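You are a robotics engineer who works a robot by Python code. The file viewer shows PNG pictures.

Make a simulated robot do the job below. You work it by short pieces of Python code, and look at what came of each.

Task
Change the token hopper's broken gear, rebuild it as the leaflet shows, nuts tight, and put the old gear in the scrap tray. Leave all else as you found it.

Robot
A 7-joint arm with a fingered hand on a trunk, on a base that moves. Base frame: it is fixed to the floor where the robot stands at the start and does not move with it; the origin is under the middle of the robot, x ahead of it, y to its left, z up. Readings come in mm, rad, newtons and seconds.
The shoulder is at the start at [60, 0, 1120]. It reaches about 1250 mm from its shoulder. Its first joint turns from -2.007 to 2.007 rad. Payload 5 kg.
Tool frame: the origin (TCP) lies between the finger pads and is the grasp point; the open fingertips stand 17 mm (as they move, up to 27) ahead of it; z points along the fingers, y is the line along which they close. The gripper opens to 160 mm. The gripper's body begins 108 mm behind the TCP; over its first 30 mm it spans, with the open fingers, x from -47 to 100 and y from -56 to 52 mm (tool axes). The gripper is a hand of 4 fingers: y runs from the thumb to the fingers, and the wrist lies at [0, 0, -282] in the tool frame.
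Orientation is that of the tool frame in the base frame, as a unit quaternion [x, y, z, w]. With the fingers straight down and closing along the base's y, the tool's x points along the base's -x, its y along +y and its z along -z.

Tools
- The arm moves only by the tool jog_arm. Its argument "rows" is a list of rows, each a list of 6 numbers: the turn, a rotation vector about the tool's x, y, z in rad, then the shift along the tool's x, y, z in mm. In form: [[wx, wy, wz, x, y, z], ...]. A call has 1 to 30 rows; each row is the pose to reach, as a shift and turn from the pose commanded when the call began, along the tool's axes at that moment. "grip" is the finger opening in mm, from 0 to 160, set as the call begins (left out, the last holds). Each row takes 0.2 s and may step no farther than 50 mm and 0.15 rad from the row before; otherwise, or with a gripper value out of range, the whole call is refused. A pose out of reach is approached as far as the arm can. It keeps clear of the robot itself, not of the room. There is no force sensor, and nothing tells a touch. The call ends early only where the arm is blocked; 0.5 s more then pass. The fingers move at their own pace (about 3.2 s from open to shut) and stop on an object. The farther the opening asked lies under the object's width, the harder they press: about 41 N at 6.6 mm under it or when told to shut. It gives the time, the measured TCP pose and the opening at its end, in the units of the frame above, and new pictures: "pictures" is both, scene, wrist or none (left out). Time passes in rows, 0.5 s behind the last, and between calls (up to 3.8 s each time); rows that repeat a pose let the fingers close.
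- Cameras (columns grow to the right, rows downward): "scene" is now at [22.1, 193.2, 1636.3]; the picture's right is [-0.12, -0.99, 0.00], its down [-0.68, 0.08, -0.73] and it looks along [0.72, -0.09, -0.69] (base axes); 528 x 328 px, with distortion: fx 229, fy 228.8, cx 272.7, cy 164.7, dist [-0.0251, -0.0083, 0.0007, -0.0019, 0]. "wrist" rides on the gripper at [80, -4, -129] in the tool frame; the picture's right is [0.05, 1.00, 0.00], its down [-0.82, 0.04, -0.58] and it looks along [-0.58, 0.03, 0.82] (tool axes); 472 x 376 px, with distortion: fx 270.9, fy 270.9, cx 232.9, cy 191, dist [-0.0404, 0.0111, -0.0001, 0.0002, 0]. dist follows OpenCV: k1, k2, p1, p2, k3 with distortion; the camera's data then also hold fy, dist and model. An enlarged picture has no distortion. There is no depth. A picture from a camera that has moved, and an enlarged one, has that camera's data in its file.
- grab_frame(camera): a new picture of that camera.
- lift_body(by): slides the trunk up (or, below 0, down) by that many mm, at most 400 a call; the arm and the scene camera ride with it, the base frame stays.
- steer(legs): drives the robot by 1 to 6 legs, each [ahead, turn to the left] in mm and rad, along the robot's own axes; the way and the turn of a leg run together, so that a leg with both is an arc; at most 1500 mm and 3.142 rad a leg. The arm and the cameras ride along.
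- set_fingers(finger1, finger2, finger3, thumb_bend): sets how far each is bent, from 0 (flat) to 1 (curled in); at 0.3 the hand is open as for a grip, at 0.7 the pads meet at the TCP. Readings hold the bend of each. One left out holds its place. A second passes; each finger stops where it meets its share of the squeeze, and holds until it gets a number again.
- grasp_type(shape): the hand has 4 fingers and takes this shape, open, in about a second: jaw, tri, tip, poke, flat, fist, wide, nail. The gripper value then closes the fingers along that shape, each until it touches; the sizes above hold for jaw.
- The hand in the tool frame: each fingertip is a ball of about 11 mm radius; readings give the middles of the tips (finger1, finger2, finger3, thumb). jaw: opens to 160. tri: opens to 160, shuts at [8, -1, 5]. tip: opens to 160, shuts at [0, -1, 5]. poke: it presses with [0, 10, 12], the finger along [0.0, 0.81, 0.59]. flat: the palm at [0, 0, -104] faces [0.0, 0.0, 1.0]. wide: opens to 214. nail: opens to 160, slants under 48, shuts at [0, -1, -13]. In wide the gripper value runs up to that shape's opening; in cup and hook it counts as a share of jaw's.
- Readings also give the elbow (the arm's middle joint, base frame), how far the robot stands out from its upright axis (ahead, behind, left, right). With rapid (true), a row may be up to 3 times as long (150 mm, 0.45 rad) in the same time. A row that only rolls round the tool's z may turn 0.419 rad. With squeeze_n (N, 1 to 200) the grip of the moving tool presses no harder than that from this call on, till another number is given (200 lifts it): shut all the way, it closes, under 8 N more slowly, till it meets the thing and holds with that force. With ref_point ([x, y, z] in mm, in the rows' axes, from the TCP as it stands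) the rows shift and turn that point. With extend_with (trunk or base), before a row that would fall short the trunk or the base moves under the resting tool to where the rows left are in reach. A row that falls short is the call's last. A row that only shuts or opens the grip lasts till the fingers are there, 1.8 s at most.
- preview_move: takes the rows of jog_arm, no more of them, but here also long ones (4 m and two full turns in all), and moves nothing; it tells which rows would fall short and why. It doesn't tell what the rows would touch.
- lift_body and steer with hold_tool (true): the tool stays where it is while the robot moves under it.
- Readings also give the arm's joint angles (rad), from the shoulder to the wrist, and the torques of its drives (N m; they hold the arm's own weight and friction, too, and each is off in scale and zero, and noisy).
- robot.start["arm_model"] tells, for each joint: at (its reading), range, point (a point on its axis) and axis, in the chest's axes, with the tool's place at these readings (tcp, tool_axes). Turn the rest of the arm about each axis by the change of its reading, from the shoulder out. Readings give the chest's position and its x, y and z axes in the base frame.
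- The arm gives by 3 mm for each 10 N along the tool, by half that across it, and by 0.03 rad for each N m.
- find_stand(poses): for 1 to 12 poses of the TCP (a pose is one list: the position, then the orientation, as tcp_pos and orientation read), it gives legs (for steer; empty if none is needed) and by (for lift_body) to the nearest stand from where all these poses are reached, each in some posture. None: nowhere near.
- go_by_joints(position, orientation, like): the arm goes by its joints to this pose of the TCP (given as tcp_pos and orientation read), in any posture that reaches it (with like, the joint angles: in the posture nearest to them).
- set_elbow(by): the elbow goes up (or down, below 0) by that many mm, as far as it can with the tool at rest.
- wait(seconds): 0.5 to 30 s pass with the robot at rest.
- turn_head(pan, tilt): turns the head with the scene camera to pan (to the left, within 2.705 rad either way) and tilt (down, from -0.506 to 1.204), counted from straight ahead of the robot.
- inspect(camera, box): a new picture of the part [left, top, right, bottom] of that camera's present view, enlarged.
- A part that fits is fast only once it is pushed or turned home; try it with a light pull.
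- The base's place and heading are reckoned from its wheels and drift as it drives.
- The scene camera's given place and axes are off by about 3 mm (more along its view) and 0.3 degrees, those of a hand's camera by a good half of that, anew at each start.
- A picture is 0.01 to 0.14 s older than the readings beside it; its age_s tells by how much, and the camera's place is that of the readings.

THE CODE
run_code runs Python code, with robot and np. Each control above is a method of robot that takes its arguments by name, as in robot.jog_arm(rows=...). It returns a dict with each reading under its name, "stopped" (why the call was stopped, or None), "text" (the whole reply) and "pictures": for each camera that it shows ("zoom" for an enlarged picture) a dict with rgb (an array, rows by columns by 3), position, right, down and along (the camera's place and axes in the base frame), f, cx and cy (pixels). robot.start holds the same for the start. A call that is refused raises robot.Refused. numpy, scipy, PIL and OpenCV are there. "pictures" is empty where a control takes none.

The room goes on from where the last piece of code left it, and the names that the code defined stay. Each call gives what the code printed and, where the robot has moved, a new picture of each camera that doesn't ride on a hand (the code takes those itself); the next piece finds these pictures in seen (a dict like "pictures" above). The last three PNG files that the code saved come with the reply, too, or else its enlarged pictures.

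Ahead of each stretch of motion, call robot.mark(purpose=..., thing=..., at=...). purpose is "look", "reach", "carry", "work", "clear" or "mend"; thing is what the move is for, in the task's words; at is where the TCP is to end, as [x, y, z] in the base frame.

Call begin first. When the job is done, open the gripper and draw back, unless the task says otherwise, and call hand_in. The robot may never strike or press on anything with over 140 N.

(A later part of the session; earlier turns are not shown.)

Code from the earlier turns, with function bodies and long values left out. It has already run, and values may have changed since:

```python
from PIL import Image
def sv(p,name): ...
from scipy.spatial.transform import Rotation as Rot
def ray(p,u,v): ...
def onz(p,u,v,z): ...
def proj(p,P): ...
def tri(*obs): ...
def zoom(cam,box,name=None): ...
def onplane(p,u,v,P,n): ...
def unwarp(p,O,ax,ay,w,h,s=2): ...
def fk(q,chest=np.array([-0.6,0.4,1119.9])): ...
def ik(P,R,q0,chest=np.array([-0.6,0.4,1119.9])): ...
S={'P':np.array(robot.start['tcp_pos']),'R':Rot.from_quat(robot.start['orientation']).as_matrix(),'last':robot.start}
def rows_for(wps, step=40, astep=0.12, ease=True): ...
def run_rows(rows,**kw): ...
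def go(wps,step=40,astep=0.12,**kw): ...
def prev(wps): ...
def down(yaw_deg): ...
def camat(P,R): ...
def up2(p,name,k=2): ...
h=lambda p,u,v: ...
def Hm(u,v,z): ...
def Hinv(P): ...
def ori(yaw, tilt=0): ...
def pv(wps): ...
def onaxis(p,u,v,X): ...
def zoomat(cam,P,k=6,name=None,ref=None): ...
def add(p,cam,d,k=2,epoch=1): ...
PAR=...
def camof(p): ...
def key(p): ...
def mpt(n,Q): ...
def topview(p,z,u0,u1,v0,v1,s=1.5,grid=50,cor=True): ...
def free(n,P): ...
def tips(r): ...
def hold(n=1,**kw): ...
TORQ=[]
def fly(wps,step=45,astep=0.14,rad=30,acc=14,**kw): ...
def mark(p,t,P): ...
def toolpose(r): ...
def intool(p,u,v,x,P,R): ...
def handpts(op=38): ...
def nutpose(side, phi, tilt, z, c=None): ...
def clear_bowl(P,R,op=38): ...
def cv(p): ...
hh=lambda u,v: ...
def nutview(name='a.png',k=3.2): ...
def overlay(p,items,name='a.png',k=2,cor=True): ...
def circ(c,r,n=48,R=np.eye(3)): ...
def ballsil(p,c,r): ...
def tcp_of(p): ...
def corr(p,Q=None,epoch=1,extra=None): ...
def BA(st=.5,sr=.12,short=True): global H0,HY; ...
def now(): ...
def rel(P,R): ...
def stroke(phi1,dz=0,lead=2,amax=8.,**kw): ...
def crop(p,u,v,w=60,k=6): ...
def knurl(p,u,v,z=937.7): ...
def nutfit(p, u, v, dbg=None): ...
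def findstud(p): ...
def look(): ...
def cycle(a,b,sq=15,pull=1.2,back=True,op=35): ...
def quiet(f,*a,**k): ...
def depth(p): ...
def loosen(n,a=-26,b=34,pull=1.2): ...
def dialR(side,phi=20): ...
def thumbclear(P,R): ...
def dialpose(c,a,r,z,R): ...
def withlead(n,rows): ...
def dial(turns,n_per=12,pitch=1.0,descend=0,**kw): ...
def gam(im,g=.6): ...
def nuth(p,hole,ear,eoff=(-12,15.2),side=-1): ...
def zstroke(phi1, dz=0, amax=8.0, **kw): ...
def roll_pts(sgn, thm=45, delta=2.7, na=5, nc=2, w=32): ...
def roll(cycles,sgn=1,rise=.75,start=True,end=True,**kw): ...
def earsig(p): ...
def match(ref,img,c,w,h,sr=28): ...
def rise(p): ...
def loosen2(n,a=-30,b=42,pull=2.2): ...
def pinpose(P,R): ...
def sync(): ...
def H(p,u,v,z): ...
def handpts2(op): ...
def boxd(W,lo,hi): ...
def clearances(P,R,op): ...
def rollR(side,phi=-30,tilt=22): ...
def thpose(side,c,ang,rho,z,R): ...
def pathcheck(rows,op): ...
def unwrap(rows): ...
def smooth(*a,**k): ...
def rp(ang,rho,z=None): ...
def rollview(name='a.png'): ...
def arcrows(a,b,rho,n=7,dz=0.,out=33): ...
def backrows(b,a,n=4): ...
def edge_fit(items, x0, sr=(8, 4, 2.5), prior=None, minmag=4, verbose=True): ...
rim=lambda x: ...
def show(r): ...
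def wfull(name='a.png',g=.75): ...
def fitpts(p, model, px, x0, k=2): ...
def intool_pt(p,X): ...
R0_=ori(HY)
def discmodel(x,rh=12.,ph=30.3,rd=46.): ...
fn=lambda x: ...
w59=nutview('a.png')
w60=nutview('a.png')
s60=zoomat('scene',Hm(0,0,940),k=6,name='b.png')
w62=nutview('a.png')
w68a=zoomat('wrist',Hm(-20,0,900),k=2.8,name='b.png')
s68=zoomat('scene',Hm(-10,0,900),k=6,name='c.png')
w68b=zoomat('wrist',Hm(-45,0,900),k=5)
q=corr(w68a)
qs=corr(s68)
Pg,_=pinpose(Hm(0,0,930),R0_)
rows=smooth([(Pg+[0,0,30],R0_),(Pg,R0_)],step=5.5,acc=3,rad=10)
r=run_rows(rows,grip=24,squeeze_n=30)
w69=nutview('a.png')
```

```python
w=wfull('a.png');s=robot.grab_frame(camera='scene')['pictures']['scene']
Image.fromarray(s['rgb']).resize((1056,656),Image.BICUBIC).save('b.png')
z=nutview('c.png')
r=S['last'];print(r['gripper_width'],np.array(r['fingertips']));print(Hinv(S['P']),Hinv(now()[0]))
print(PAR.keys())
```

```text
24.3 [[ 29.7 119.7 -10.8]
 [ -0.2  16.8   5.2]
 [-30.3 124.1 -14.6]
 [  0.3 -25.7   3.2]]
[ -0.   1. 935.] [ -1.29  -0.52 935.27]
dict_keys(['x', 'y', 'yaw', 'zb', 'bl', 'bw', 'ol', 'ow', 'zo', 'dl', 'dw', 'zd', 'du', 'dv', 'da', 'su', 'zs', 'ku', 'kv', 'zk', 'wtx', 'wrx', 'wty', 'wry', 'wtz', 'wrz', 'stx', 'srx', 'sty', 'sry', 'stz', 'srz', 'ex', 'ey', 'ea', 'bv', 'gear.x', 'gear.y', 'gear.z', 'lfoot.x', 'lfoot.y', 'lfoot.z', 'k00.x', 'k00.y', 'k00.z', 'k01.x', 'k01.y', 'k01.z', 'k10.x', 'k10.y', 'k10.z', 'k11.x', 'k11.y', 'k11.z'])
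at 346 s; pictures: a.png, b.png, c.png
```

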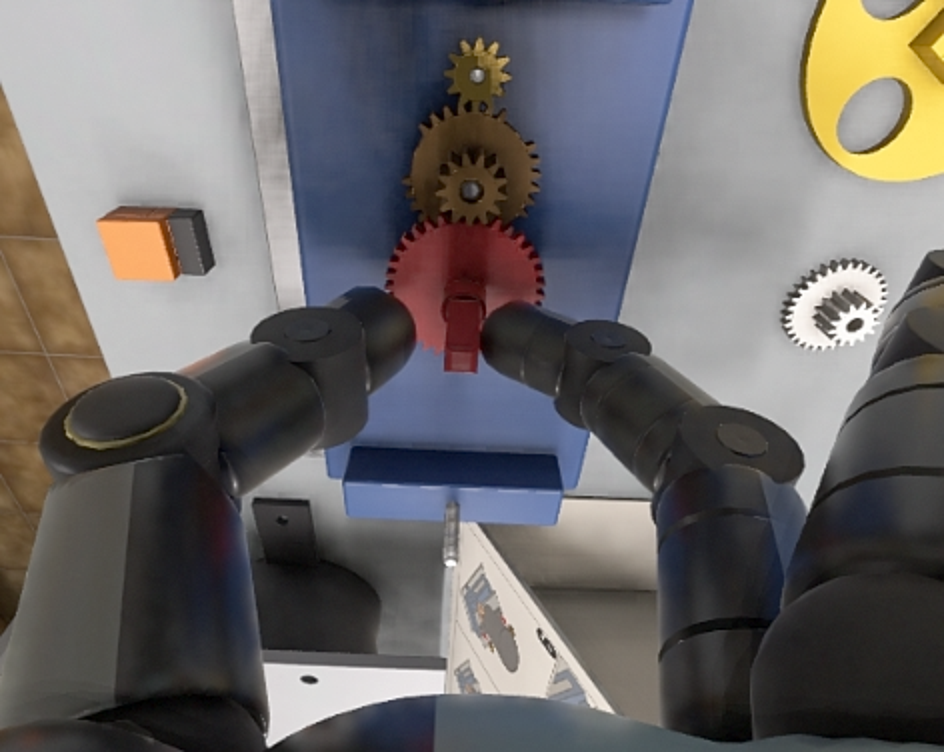

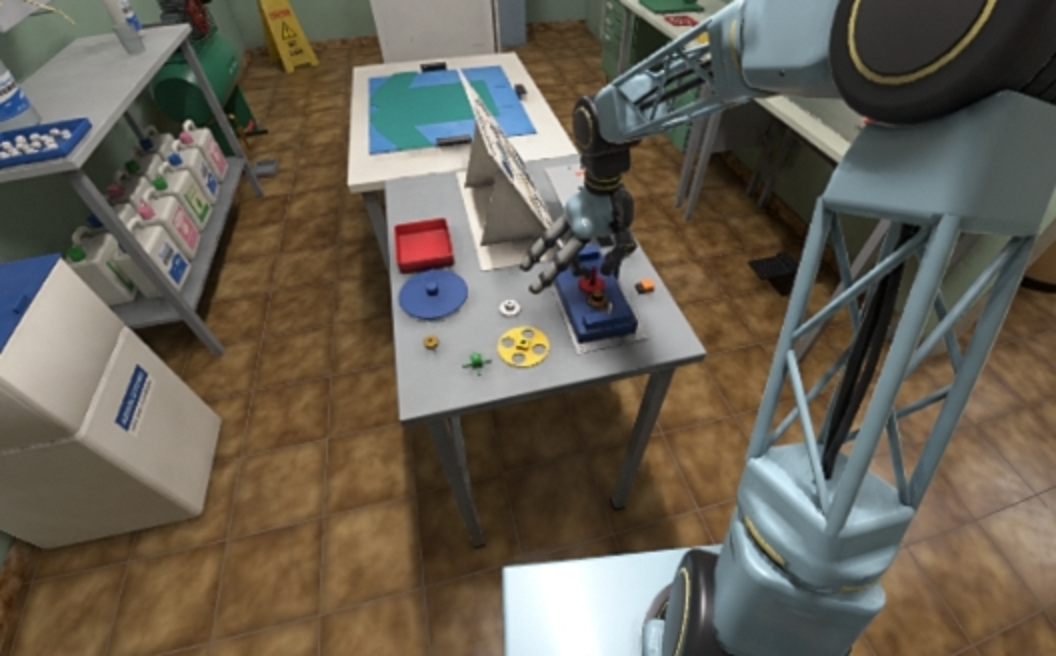

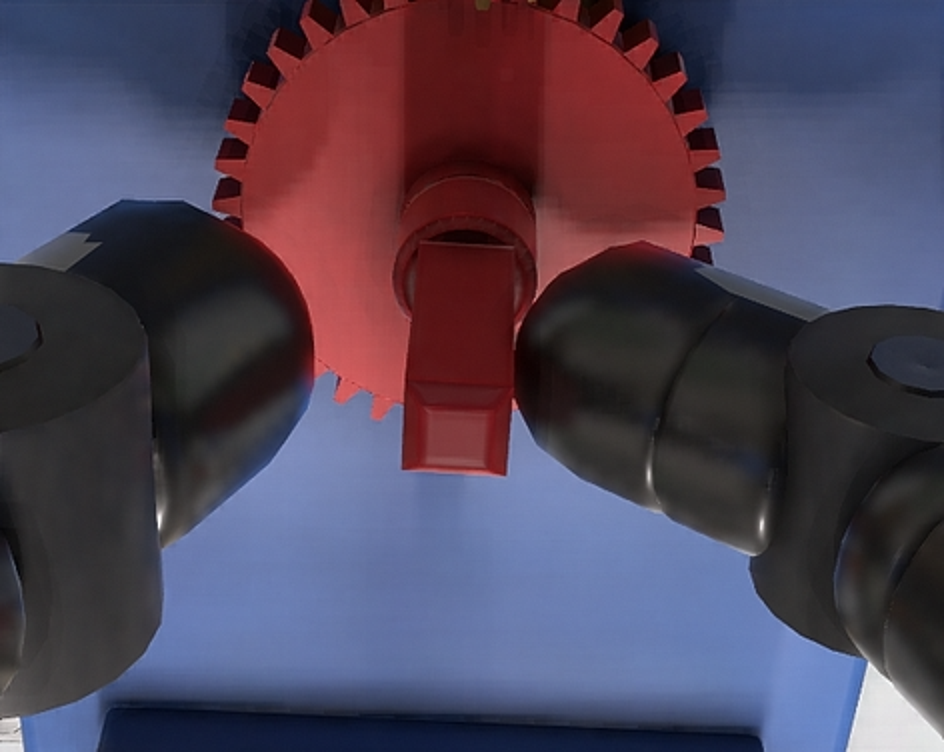

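```python
r=hold(2,grip=0,squeeze_n=30)
print(np.array(r['fingertips']))
w70=wfull('a.png');w70z=nutview('b.png');REDGRIP=(S['P'].copy(),S['R'].copy())
s70=zoomat('scene',Hm(-10,0,905),6,'c.png')
```

```text
t 347.9 stop None H [ -0.25   1.21 934.5 ] err [-0.28  0.16 -0.5 ] rerr mrad [-2.  2.  1.] w 5.9 q [0.403, 0.393, 0.592, 1.871, -0.265, 0.958, -1.433] tq [0.1, -41.98, 2.92, -19.38, -0.59, 0.05, 0.24]
[[ 30.5 106.4   0.3]
 [  0.    9.5   6.5]
 [-30.1 106.2  -1.3]
 [ -0.1 -15.2   3.2]]
at 348 s; pictures: scene, a.png, b.png, c.png
```

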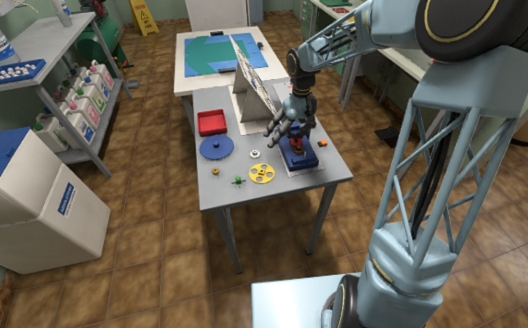

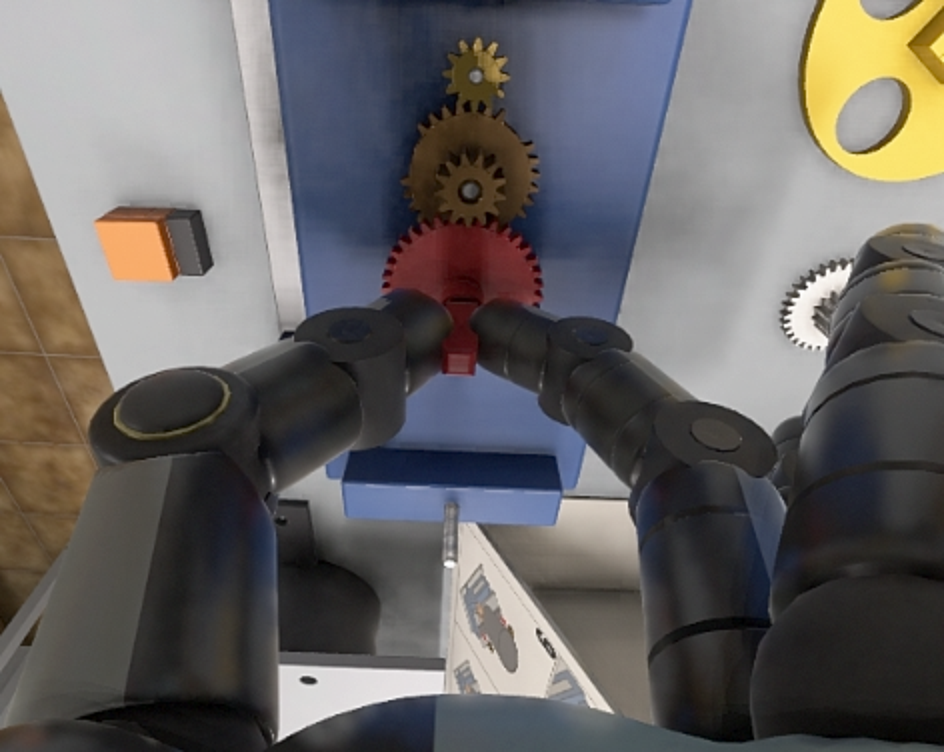

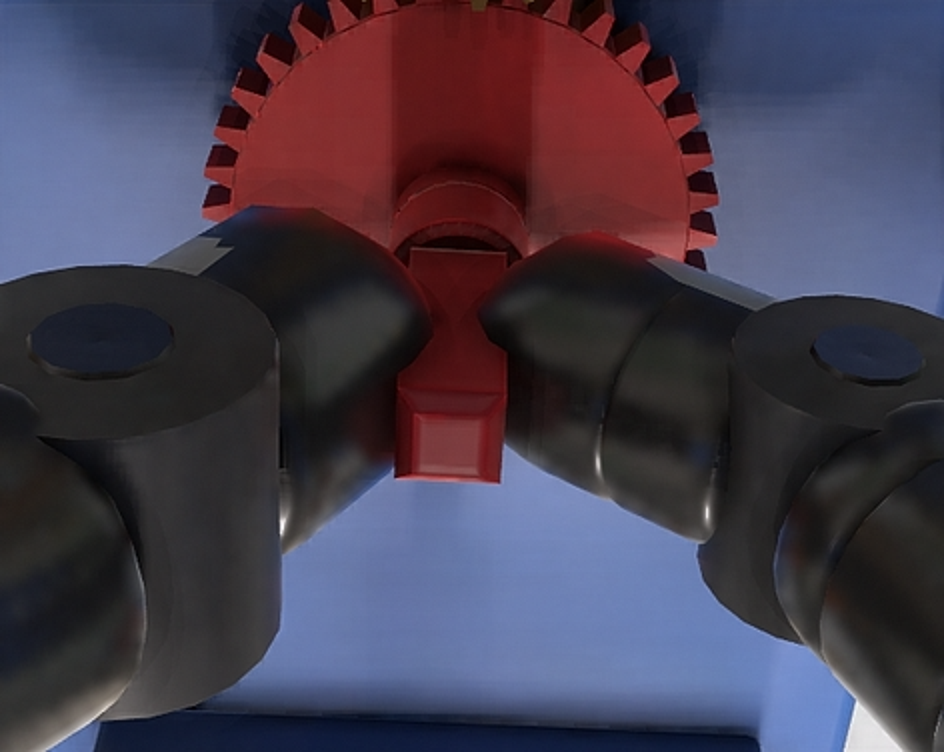

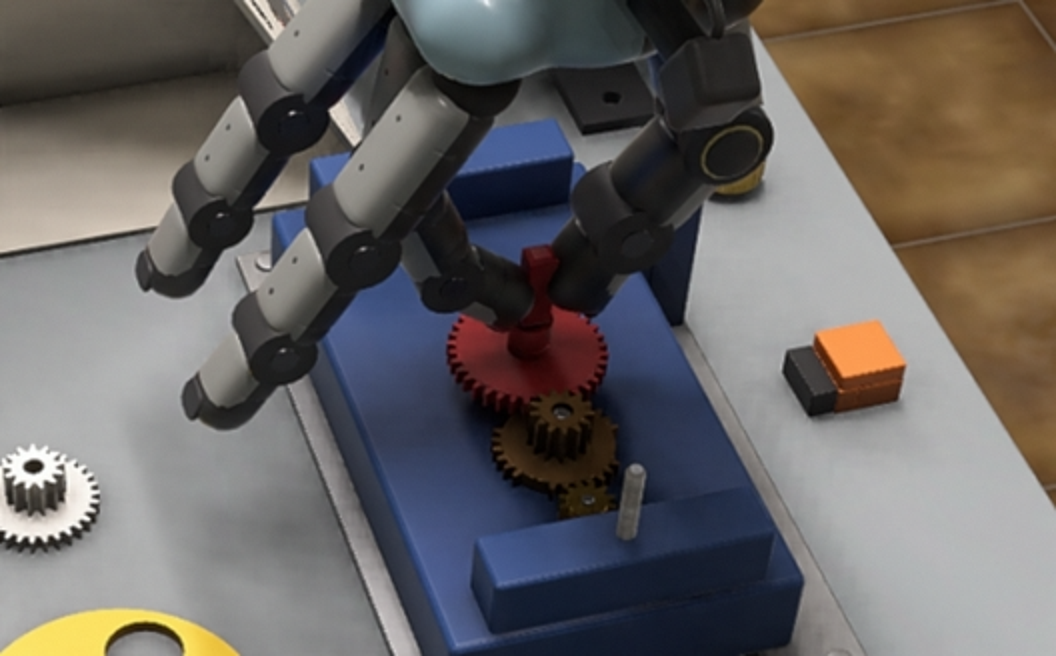

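```python
P,R=REDGRIP
mark('carry','red gear',P+[0,0,34])
r=run_rows([rel(P+[0,0,z],R) for z in (2,6,13,22,30,34)])
print(np.array(r['fingertips']))
w71=wfull('a.png');w71z=nutview('b.png')
s71=zoomat('scene',Hm(-10,0,915),6,'c.png')
```

```text
t 349.5 stop None H [ -0.71   0.27 969.8 ] err [-0.58 -0.84  0.8 ] rerr mrad [-2.  2.  1.] w 5.9 q [0.415, 0.356, 0.602, 1.836, -0.239, 1.021, -1.456] tq [-2.37, -39.53, 5.41, -20.64, 0.12, -0.03, 0.36]
[[ 31.3 104.1   0.5]
 [  0.    9.5   6.5]
 [-29.9  99.    4.2]
 [ -0.1 -15.2   3.2]]
at 349 s; pictures: scene, a.png, b.png, c.png
```

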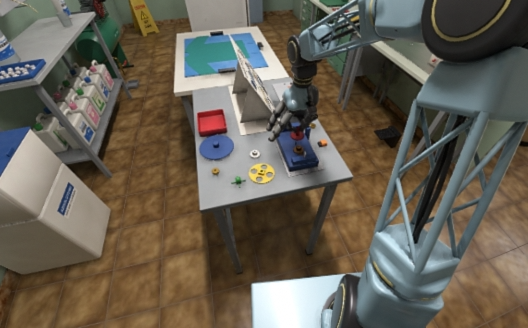

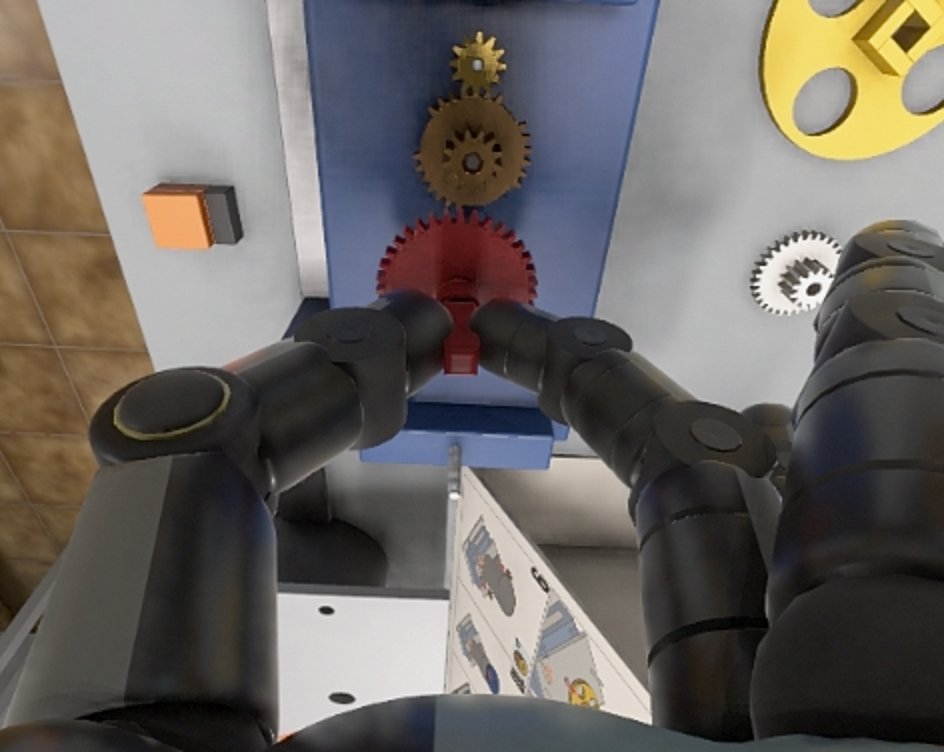

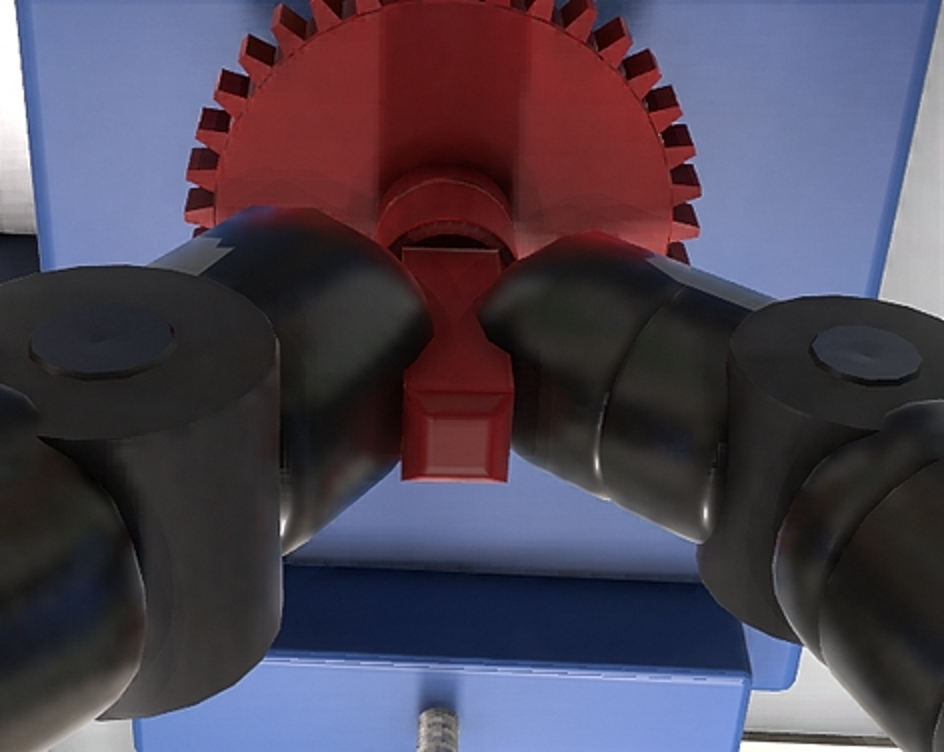

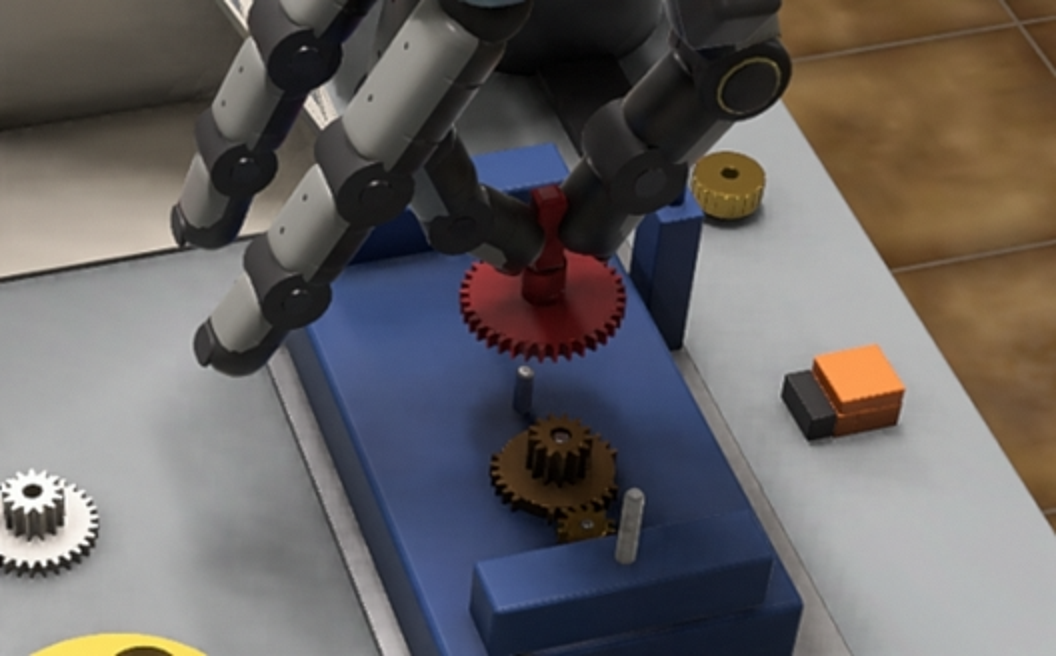

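```python
def rollx(R,deg): return R@Rot.from_euler('x',deg,degrees=True).as_matrix()
RR=rollx(R0_,-3.9)
gp=np.array([0,-2,5.])
def gpose(X,R,g=gp): return np.array(X)-R@g,R
A=gpose(Hm(47,16,962),RR);B=gpose(Hm(47,16,936),RR);C=gpose(Hm(47,16,929.6),RR)
mark('carry','red gear',C[0])
rows=smooth([A,B],30,0.1,18,8)+[rel(*gpose(Hm(47,16,932),RR)),rel(*C)]
print(len(rows));r=run_rows(rows)
w72=wfull('a.png');w72z=nutview('b.png')
s72=zoomat('scene',Hm(10,0,905),6,'c.png')
```

```text
7
t 351.3 stop None H [ 47.83  15.9  935.3 ] err [ 1.1  -1.6   0.58] rerr mrad [-7. -4.  3.] w 5.9 q [0.372, 0.482, 0.595, 1.747, -0.241, 0.998, -1.442] tq [-0.9, -48.06, 5.79, -19.75, -0.14, -0.09, 0.38]
at 351 s; pictures: scene, a.png, b.png, c.png
```

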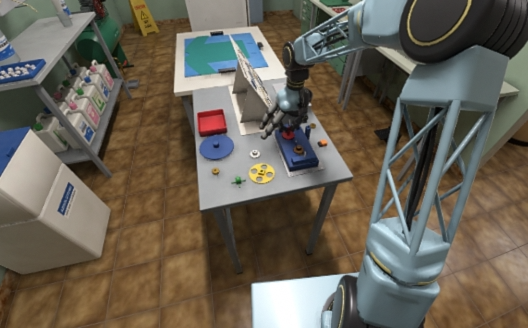

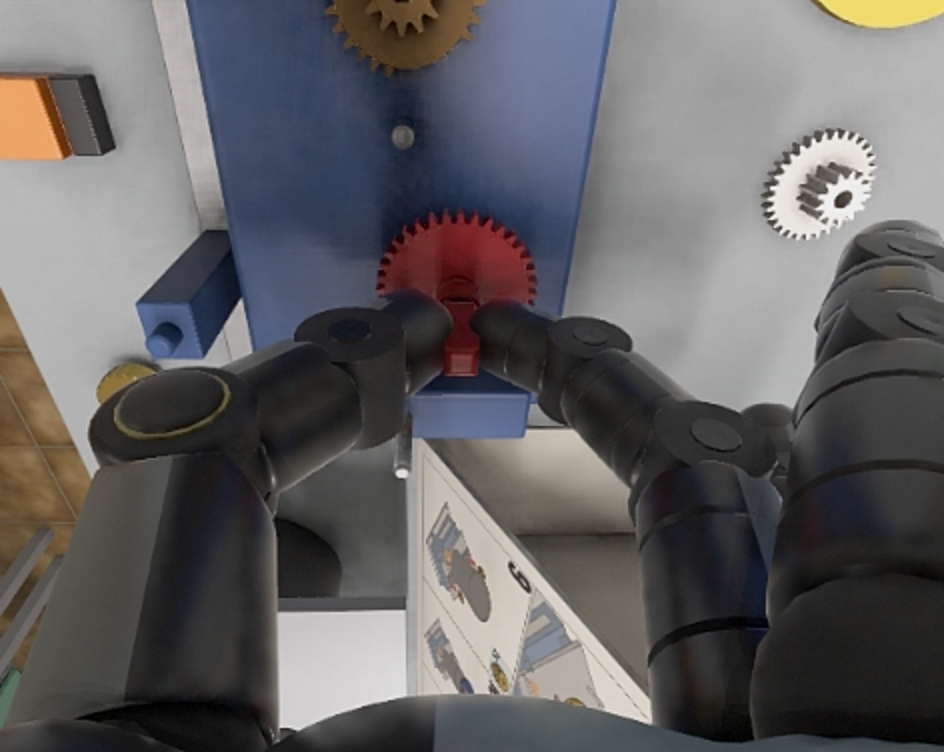

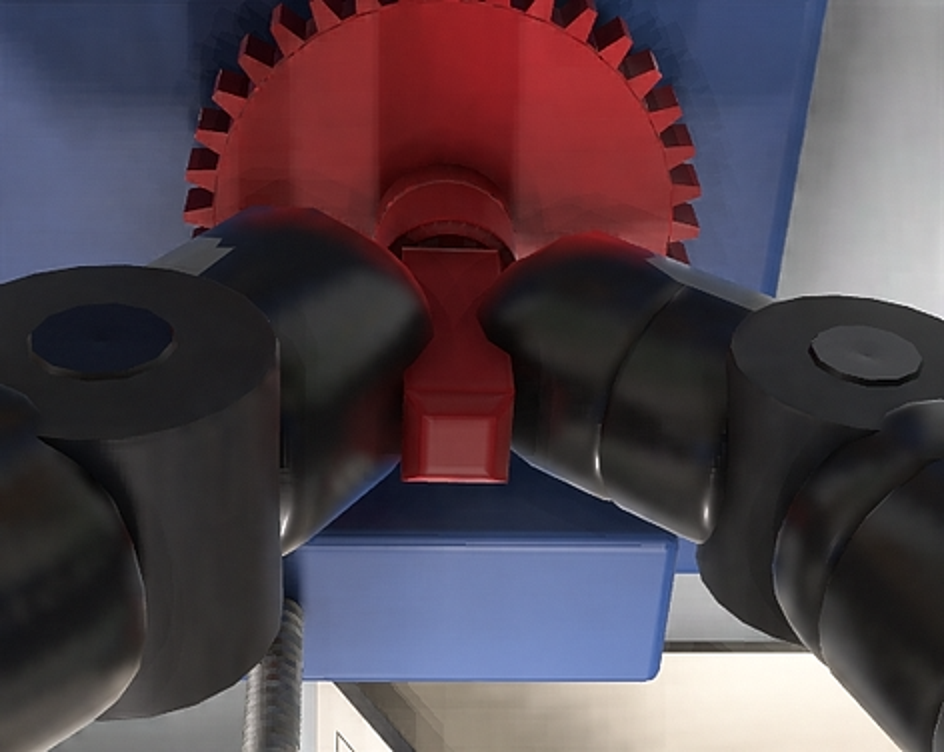

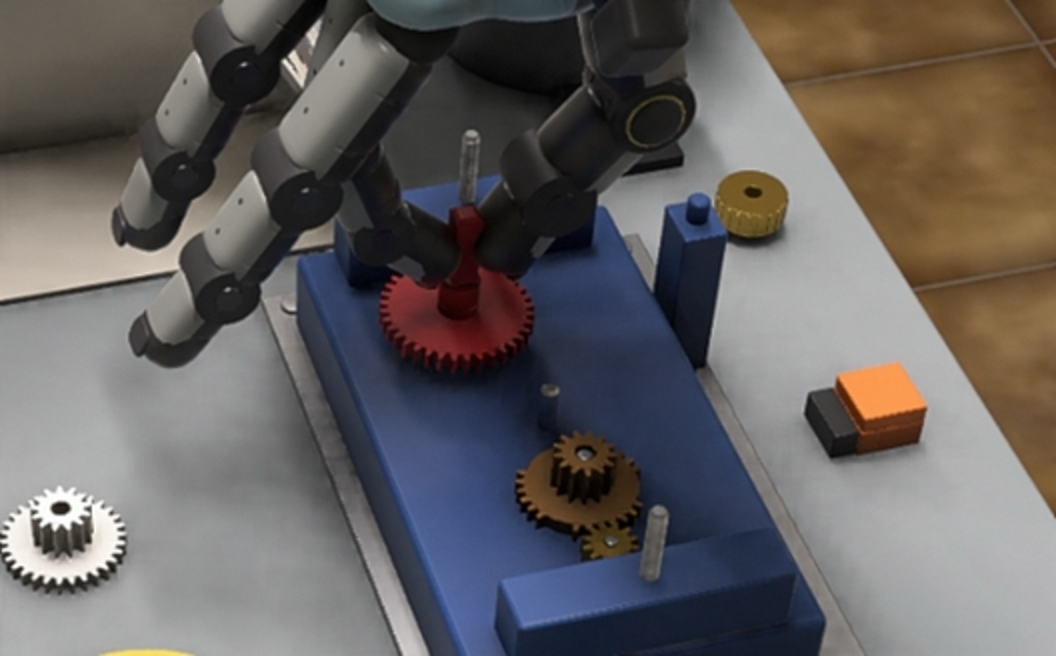

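```python
names=[k for k,v in globals().items() if isinstance(v,dict) and 'rgb' in v]
print(names)
import os;print(os.listdir('.'))
print(TORQ[-3:])
```

```text
['p', 'w0', 's0', 'z1', 'z2', 'z3', 'q', 'w1', 's1', 'w', 'z', 'za', 'zb', 'zc', 's2', 'w2', 'w2a', 'w2b', 's2a', 's2b', 'w3', 's3', 's3a', 'w3a', 'w3b', 's3b', 'w4', 'w5', 'w5a', 's5a', 'w6', 's6a', 's6b', 'w7', 's7a', 'cw', 's7b', 'w8', 'w8a', 's8a', 'w9a', 's9a', 'w10', 's10', 'w11', 'w12', 's12', 'w12z', 'w13', 'w13z', 's14', 'w14', 'w15', 'w16', 'w16z', 'w17', 'w17z', 'w18z', 'w19', 'w20', 'w21', 'w22', 'REF', 'w23', 's23', 'w24', 'q0_', 'w1c', 'w2c', 'b_', 'w25', 'w25a', 's25', 'w25b', 'w25c', 'w26', 'w27', 'w28', 'w29', 'w30', 'w30b', 'w31', 'w32', 'w33', 'w34', 'w35', 'w36', 'w37', 'w37a', 's37', 'w38', 's38', 'w39', 's39', 'w40', 's40', 'w41', 'w42', 's42', 'w43', 'w43a', 's43', 'w44', 'w45', 'w46', 'w47', 'w48', 'w48b', 'w49', 'w49a', 's49', 'a_', 'pq', 'w50', 'w51', 'w52', 's52', 'w53', 's53', 'w54', 'w54f', 'w55', 'w56', 's56', 'w57', 's57', 'w57a', 'w58', 'w59', 's59', 'w60', 's60', 'w61', 's61', 'w62', 'w63', 's63', 'w64', 's64', 'w64z', 'w65', 's65', 'w66', 's66', 's66b', 'w67', 's67', 'w68', 'w68a', 's68', 'w68b', 'qs', 'w69', 's', 'w70', 'w70z', 's70', 'w71', 'w71z', 's71', 'w72', 'w72z', 's72']
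['now.json', '.link', '.new', 'a.png', '.mark', 'c.png', '.shown', 'printed.txt', 'pics', 'b.png']
[([0.4, 0.417, 0.588, 1.885, -0.284, 0.92, -1.421], [-0.7, -43.7, 5.17, -16.66, -0.02, 0.01, 0.18]), ([0.421, 0.367, 0.606, 1.845, -0.243, 1.0, -1.456], [-2.17, -41.37, 4.34, -20.92, -0.35, -0.04, 0.26]), ([0.442, 0.312, 0.62, 1.843, -0.211, 1.052, -1.48], [-2.25, -37.43, 3.32, -20.14, 0.05, 0.01, 0.34])]
at 351 s; pictures: none, as the robot has not moved
```

```python
ims=[]
for n in ['z1','z2','z3','za','zb','zc','w2a','w2b','w3a','w3b','s2a','s2b']:
    im=Image.fromarray(globals()[n]['rgb']).resize((472,376));ims.append(np.array(im))
Image.fromarray(np.vstack([np.hstack(ims[i:i+4]) for i in (0,4,8)])).save('a.png')
```

```text
at 351 s; pictures: a.png
```

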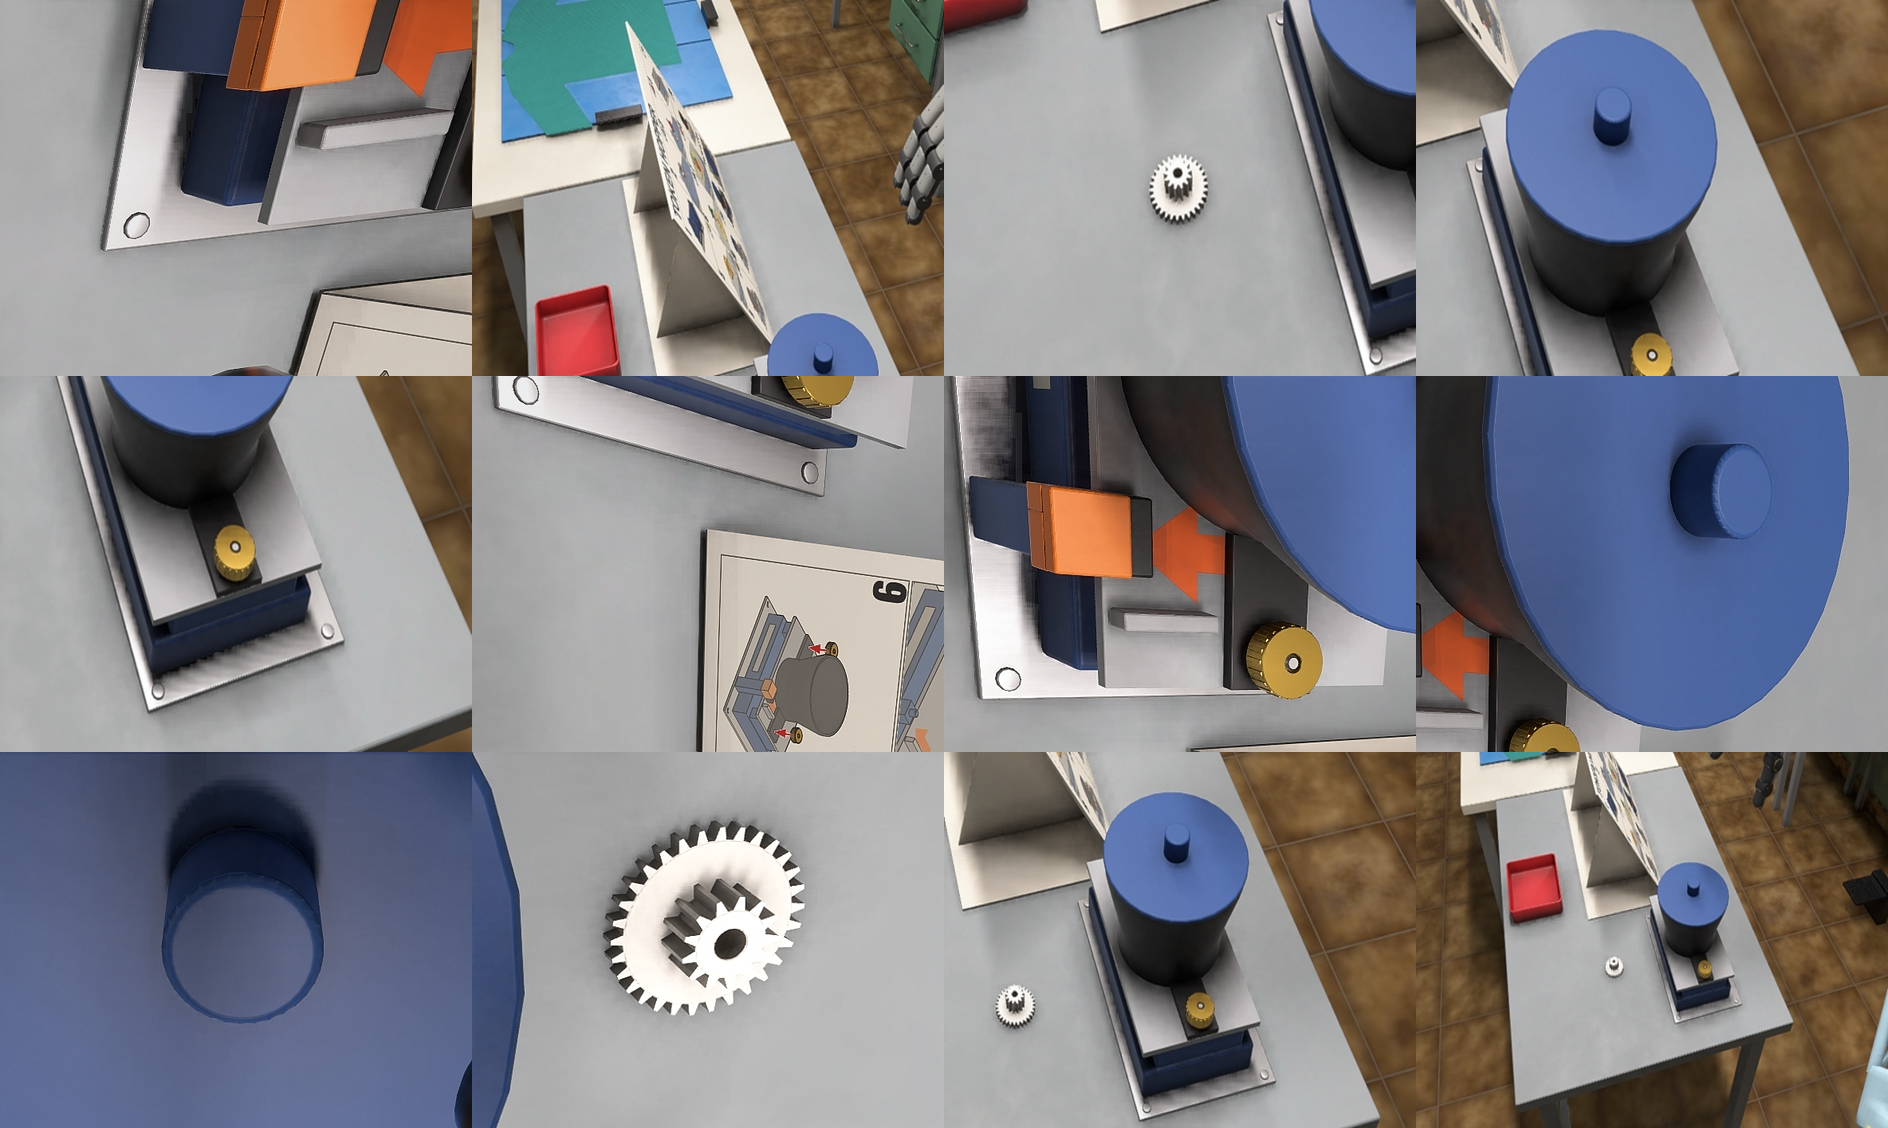

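```python
C=gpose(Hm(47,16,927.6),RR)
r=run_rows([rel(*C)])
print(Hinv(now()[0]),Hinv(S['P']),np.array(r['fingertips']))
w73z=nutview('b.png')
s73=zoomat('scene',Hm(10,0,905),6,'c.png')
```

```text
t 351.7 stop None H [ 47.27  18.02 933.8 ] err [0.2  0.4  1.08] rerr mrad [-7. -4.  3.] w 5.9 q [0.372, 0.482, 0.595, 1.747, -0.241, 0.997, -1.44] tq [-1.48, -44.26, 4.61, -17.22, -0.29, -0.35, 0.37]
[ 46.06  16.01 934.23] [ 47.    17.66 932.72] [[ 30.3 106.5  -0.3]
 [  0.    9.5   6.5]
 [-29.9  99.    4.2]
 [ -0.1 -15.2   3.2]]
at 352 s; pictures: scene, b.png, c.png
```

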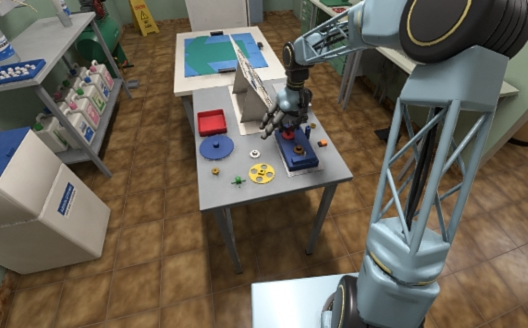

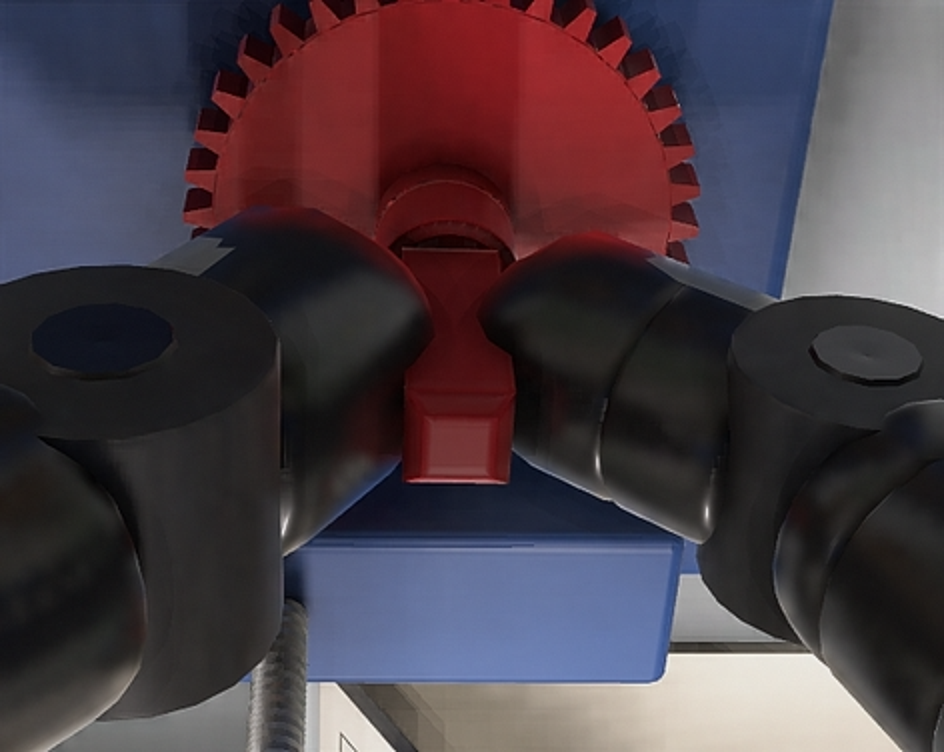

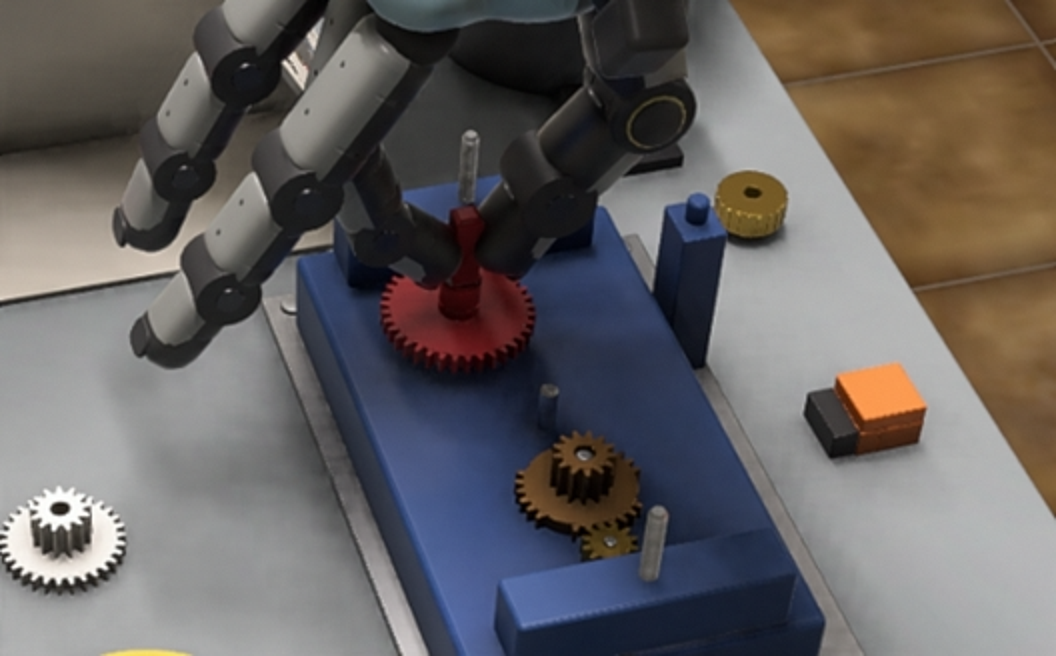

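```python
REDPARK=(S['P'].copy(),S['R'].copy())
E=(Hm(-34,1,936),R0_)
mark('clear','red gear',Hm(20,17,937))
rows=[rel(*gpose(Hm(47,16,929),RR)),rel(*gpose(Hm(47,16,929.8),RR))]
r=run_rows(rows+[rows[-1]]*2,grip=30)
print(np.array(r['fingertips']))
w74z=nutview('b.png')
Image.fromarray(np.hstack([np.array(Image.fromarray(x['rgb']).resize((708,564))) for x in (w59,w60,w62)])).save('a.png')
```

```text
t 353.0 stop None H [ 46.43  16.64 935.  ] err [-0.4  -1.1   0.08] rerr mrad [-7. -4.  3.] w 31.5 q [0.374, 0.482, 0.595, 1.747, -0.239, 0.997, -1.442] tq [-1.68, -46.0, 6.97, -18.61, -0.01, -0.24, 0.25]
[[ 29.8 119.3 -10.1]
 [  0.4  24.9   6. ]
 [-29.8 116.1  -7.3]
 [ -0.4 -29.1   3.5]]
at 353 s; pictures: scene, b.png
```

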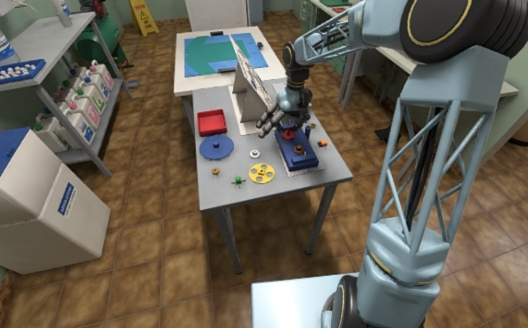

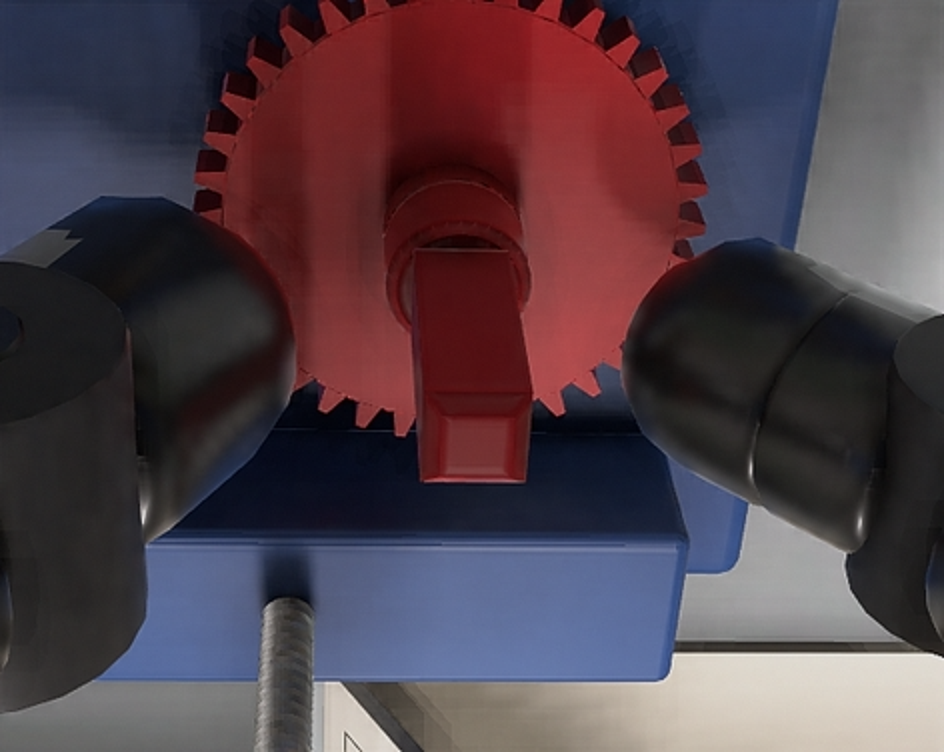

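```python
up2(w59,'a.png');up2(w60,'b.png');up2(s60,'c.png')
```

```text
at 353 s; pictures: a.png, b.png, c.png
```

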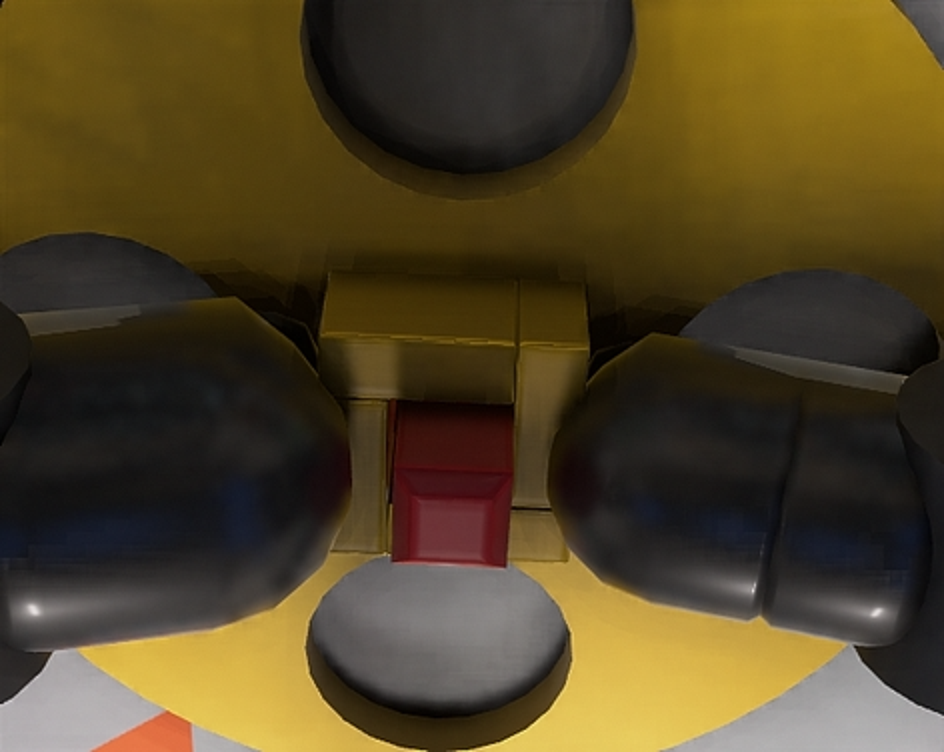

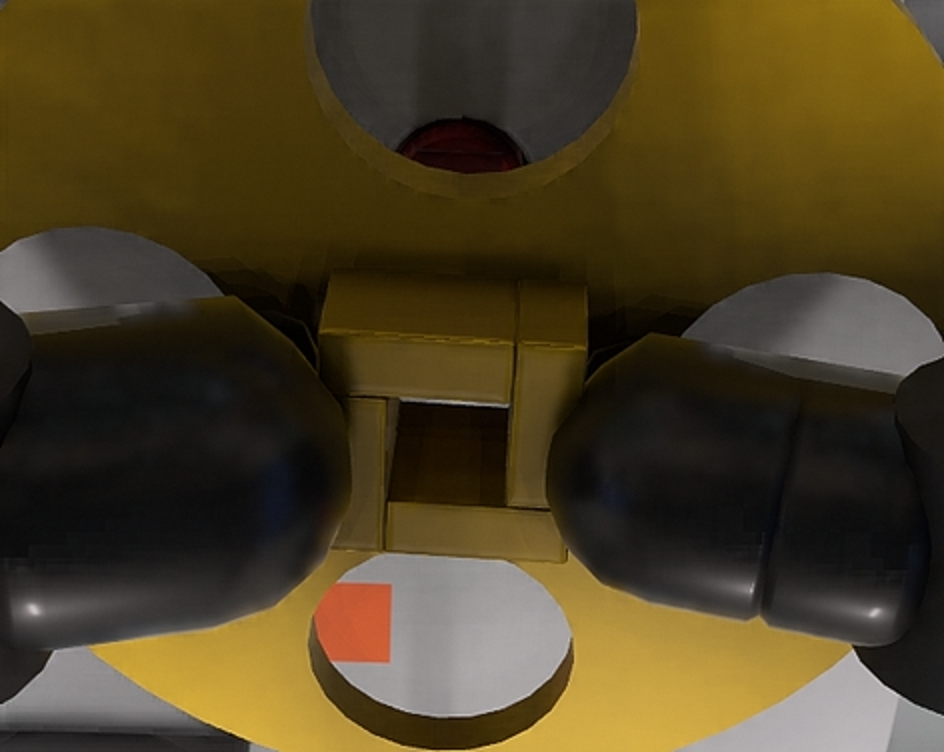

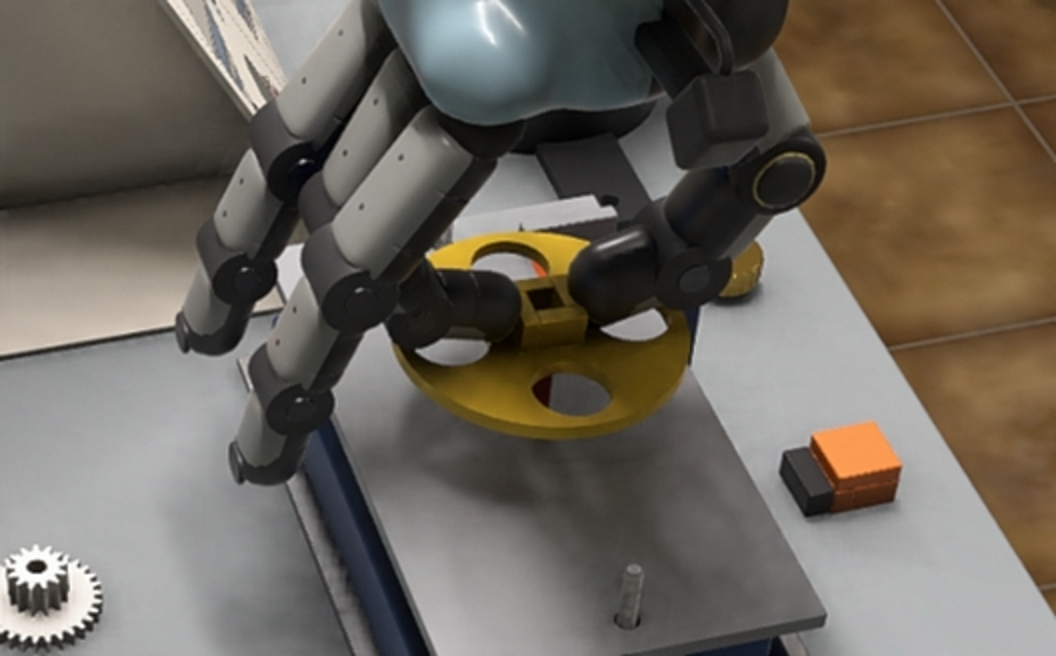

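```python
mark('reach','old gear',Hm(-34,1,924))
r=fly([(Hm(20,17,937),RR),(Hm(-34,1,938),R0_)],step=30,rad=15,acc=10)
r=robot.grasp_type(shape='nail');S['last']=r
rows=[rel(Hm(-34,1,z),R0_) for z in np.linspace(937,924,11)]
r=run_rows(rows,grip=30,squeeze_n=20)
print(np.array(r['fingertips']))
w75=wfull('a.png');w75z=nutview('b.png')
s75=zoomat('scene',Hm(-10,0,905),6,'c.png')
```

```text
t 354.5 stop None H [-33.98  -0.47 936.4 ] err [ 0.26 -1.45 -1.6 ] rerr mrad [ 2. -2.  5.] w 30.8 q [0.438, 0.323, 0.599, 1.96, -0.225, 0.92, -1.468] tq [-1.53, -36.54, 4.41, -19.17, -0.3, -0.05, 0.1]
t 358.0 stop None H [-32.42   1.6  923.9 ] err [ 1.46  0.85 -0.1 ] rerr mrad [2. 0. 5.] w 32.6 q [0.429, 0.342, 0.592, 1.969, -0.239, 0.897, -1.456] tq [-0.01, -38.78, 4.43, -18.04, -0.02, -0.19, 0.14]
[[ 29.1 123.8 -14.7]
 [ -0.1  26.5 -12.6]
 [-29.6 125.1 -14.7]
 [  0.5 -31.7 -14.3]]
at 358 s; pictures: scene, a.png, b.png, c.png
```

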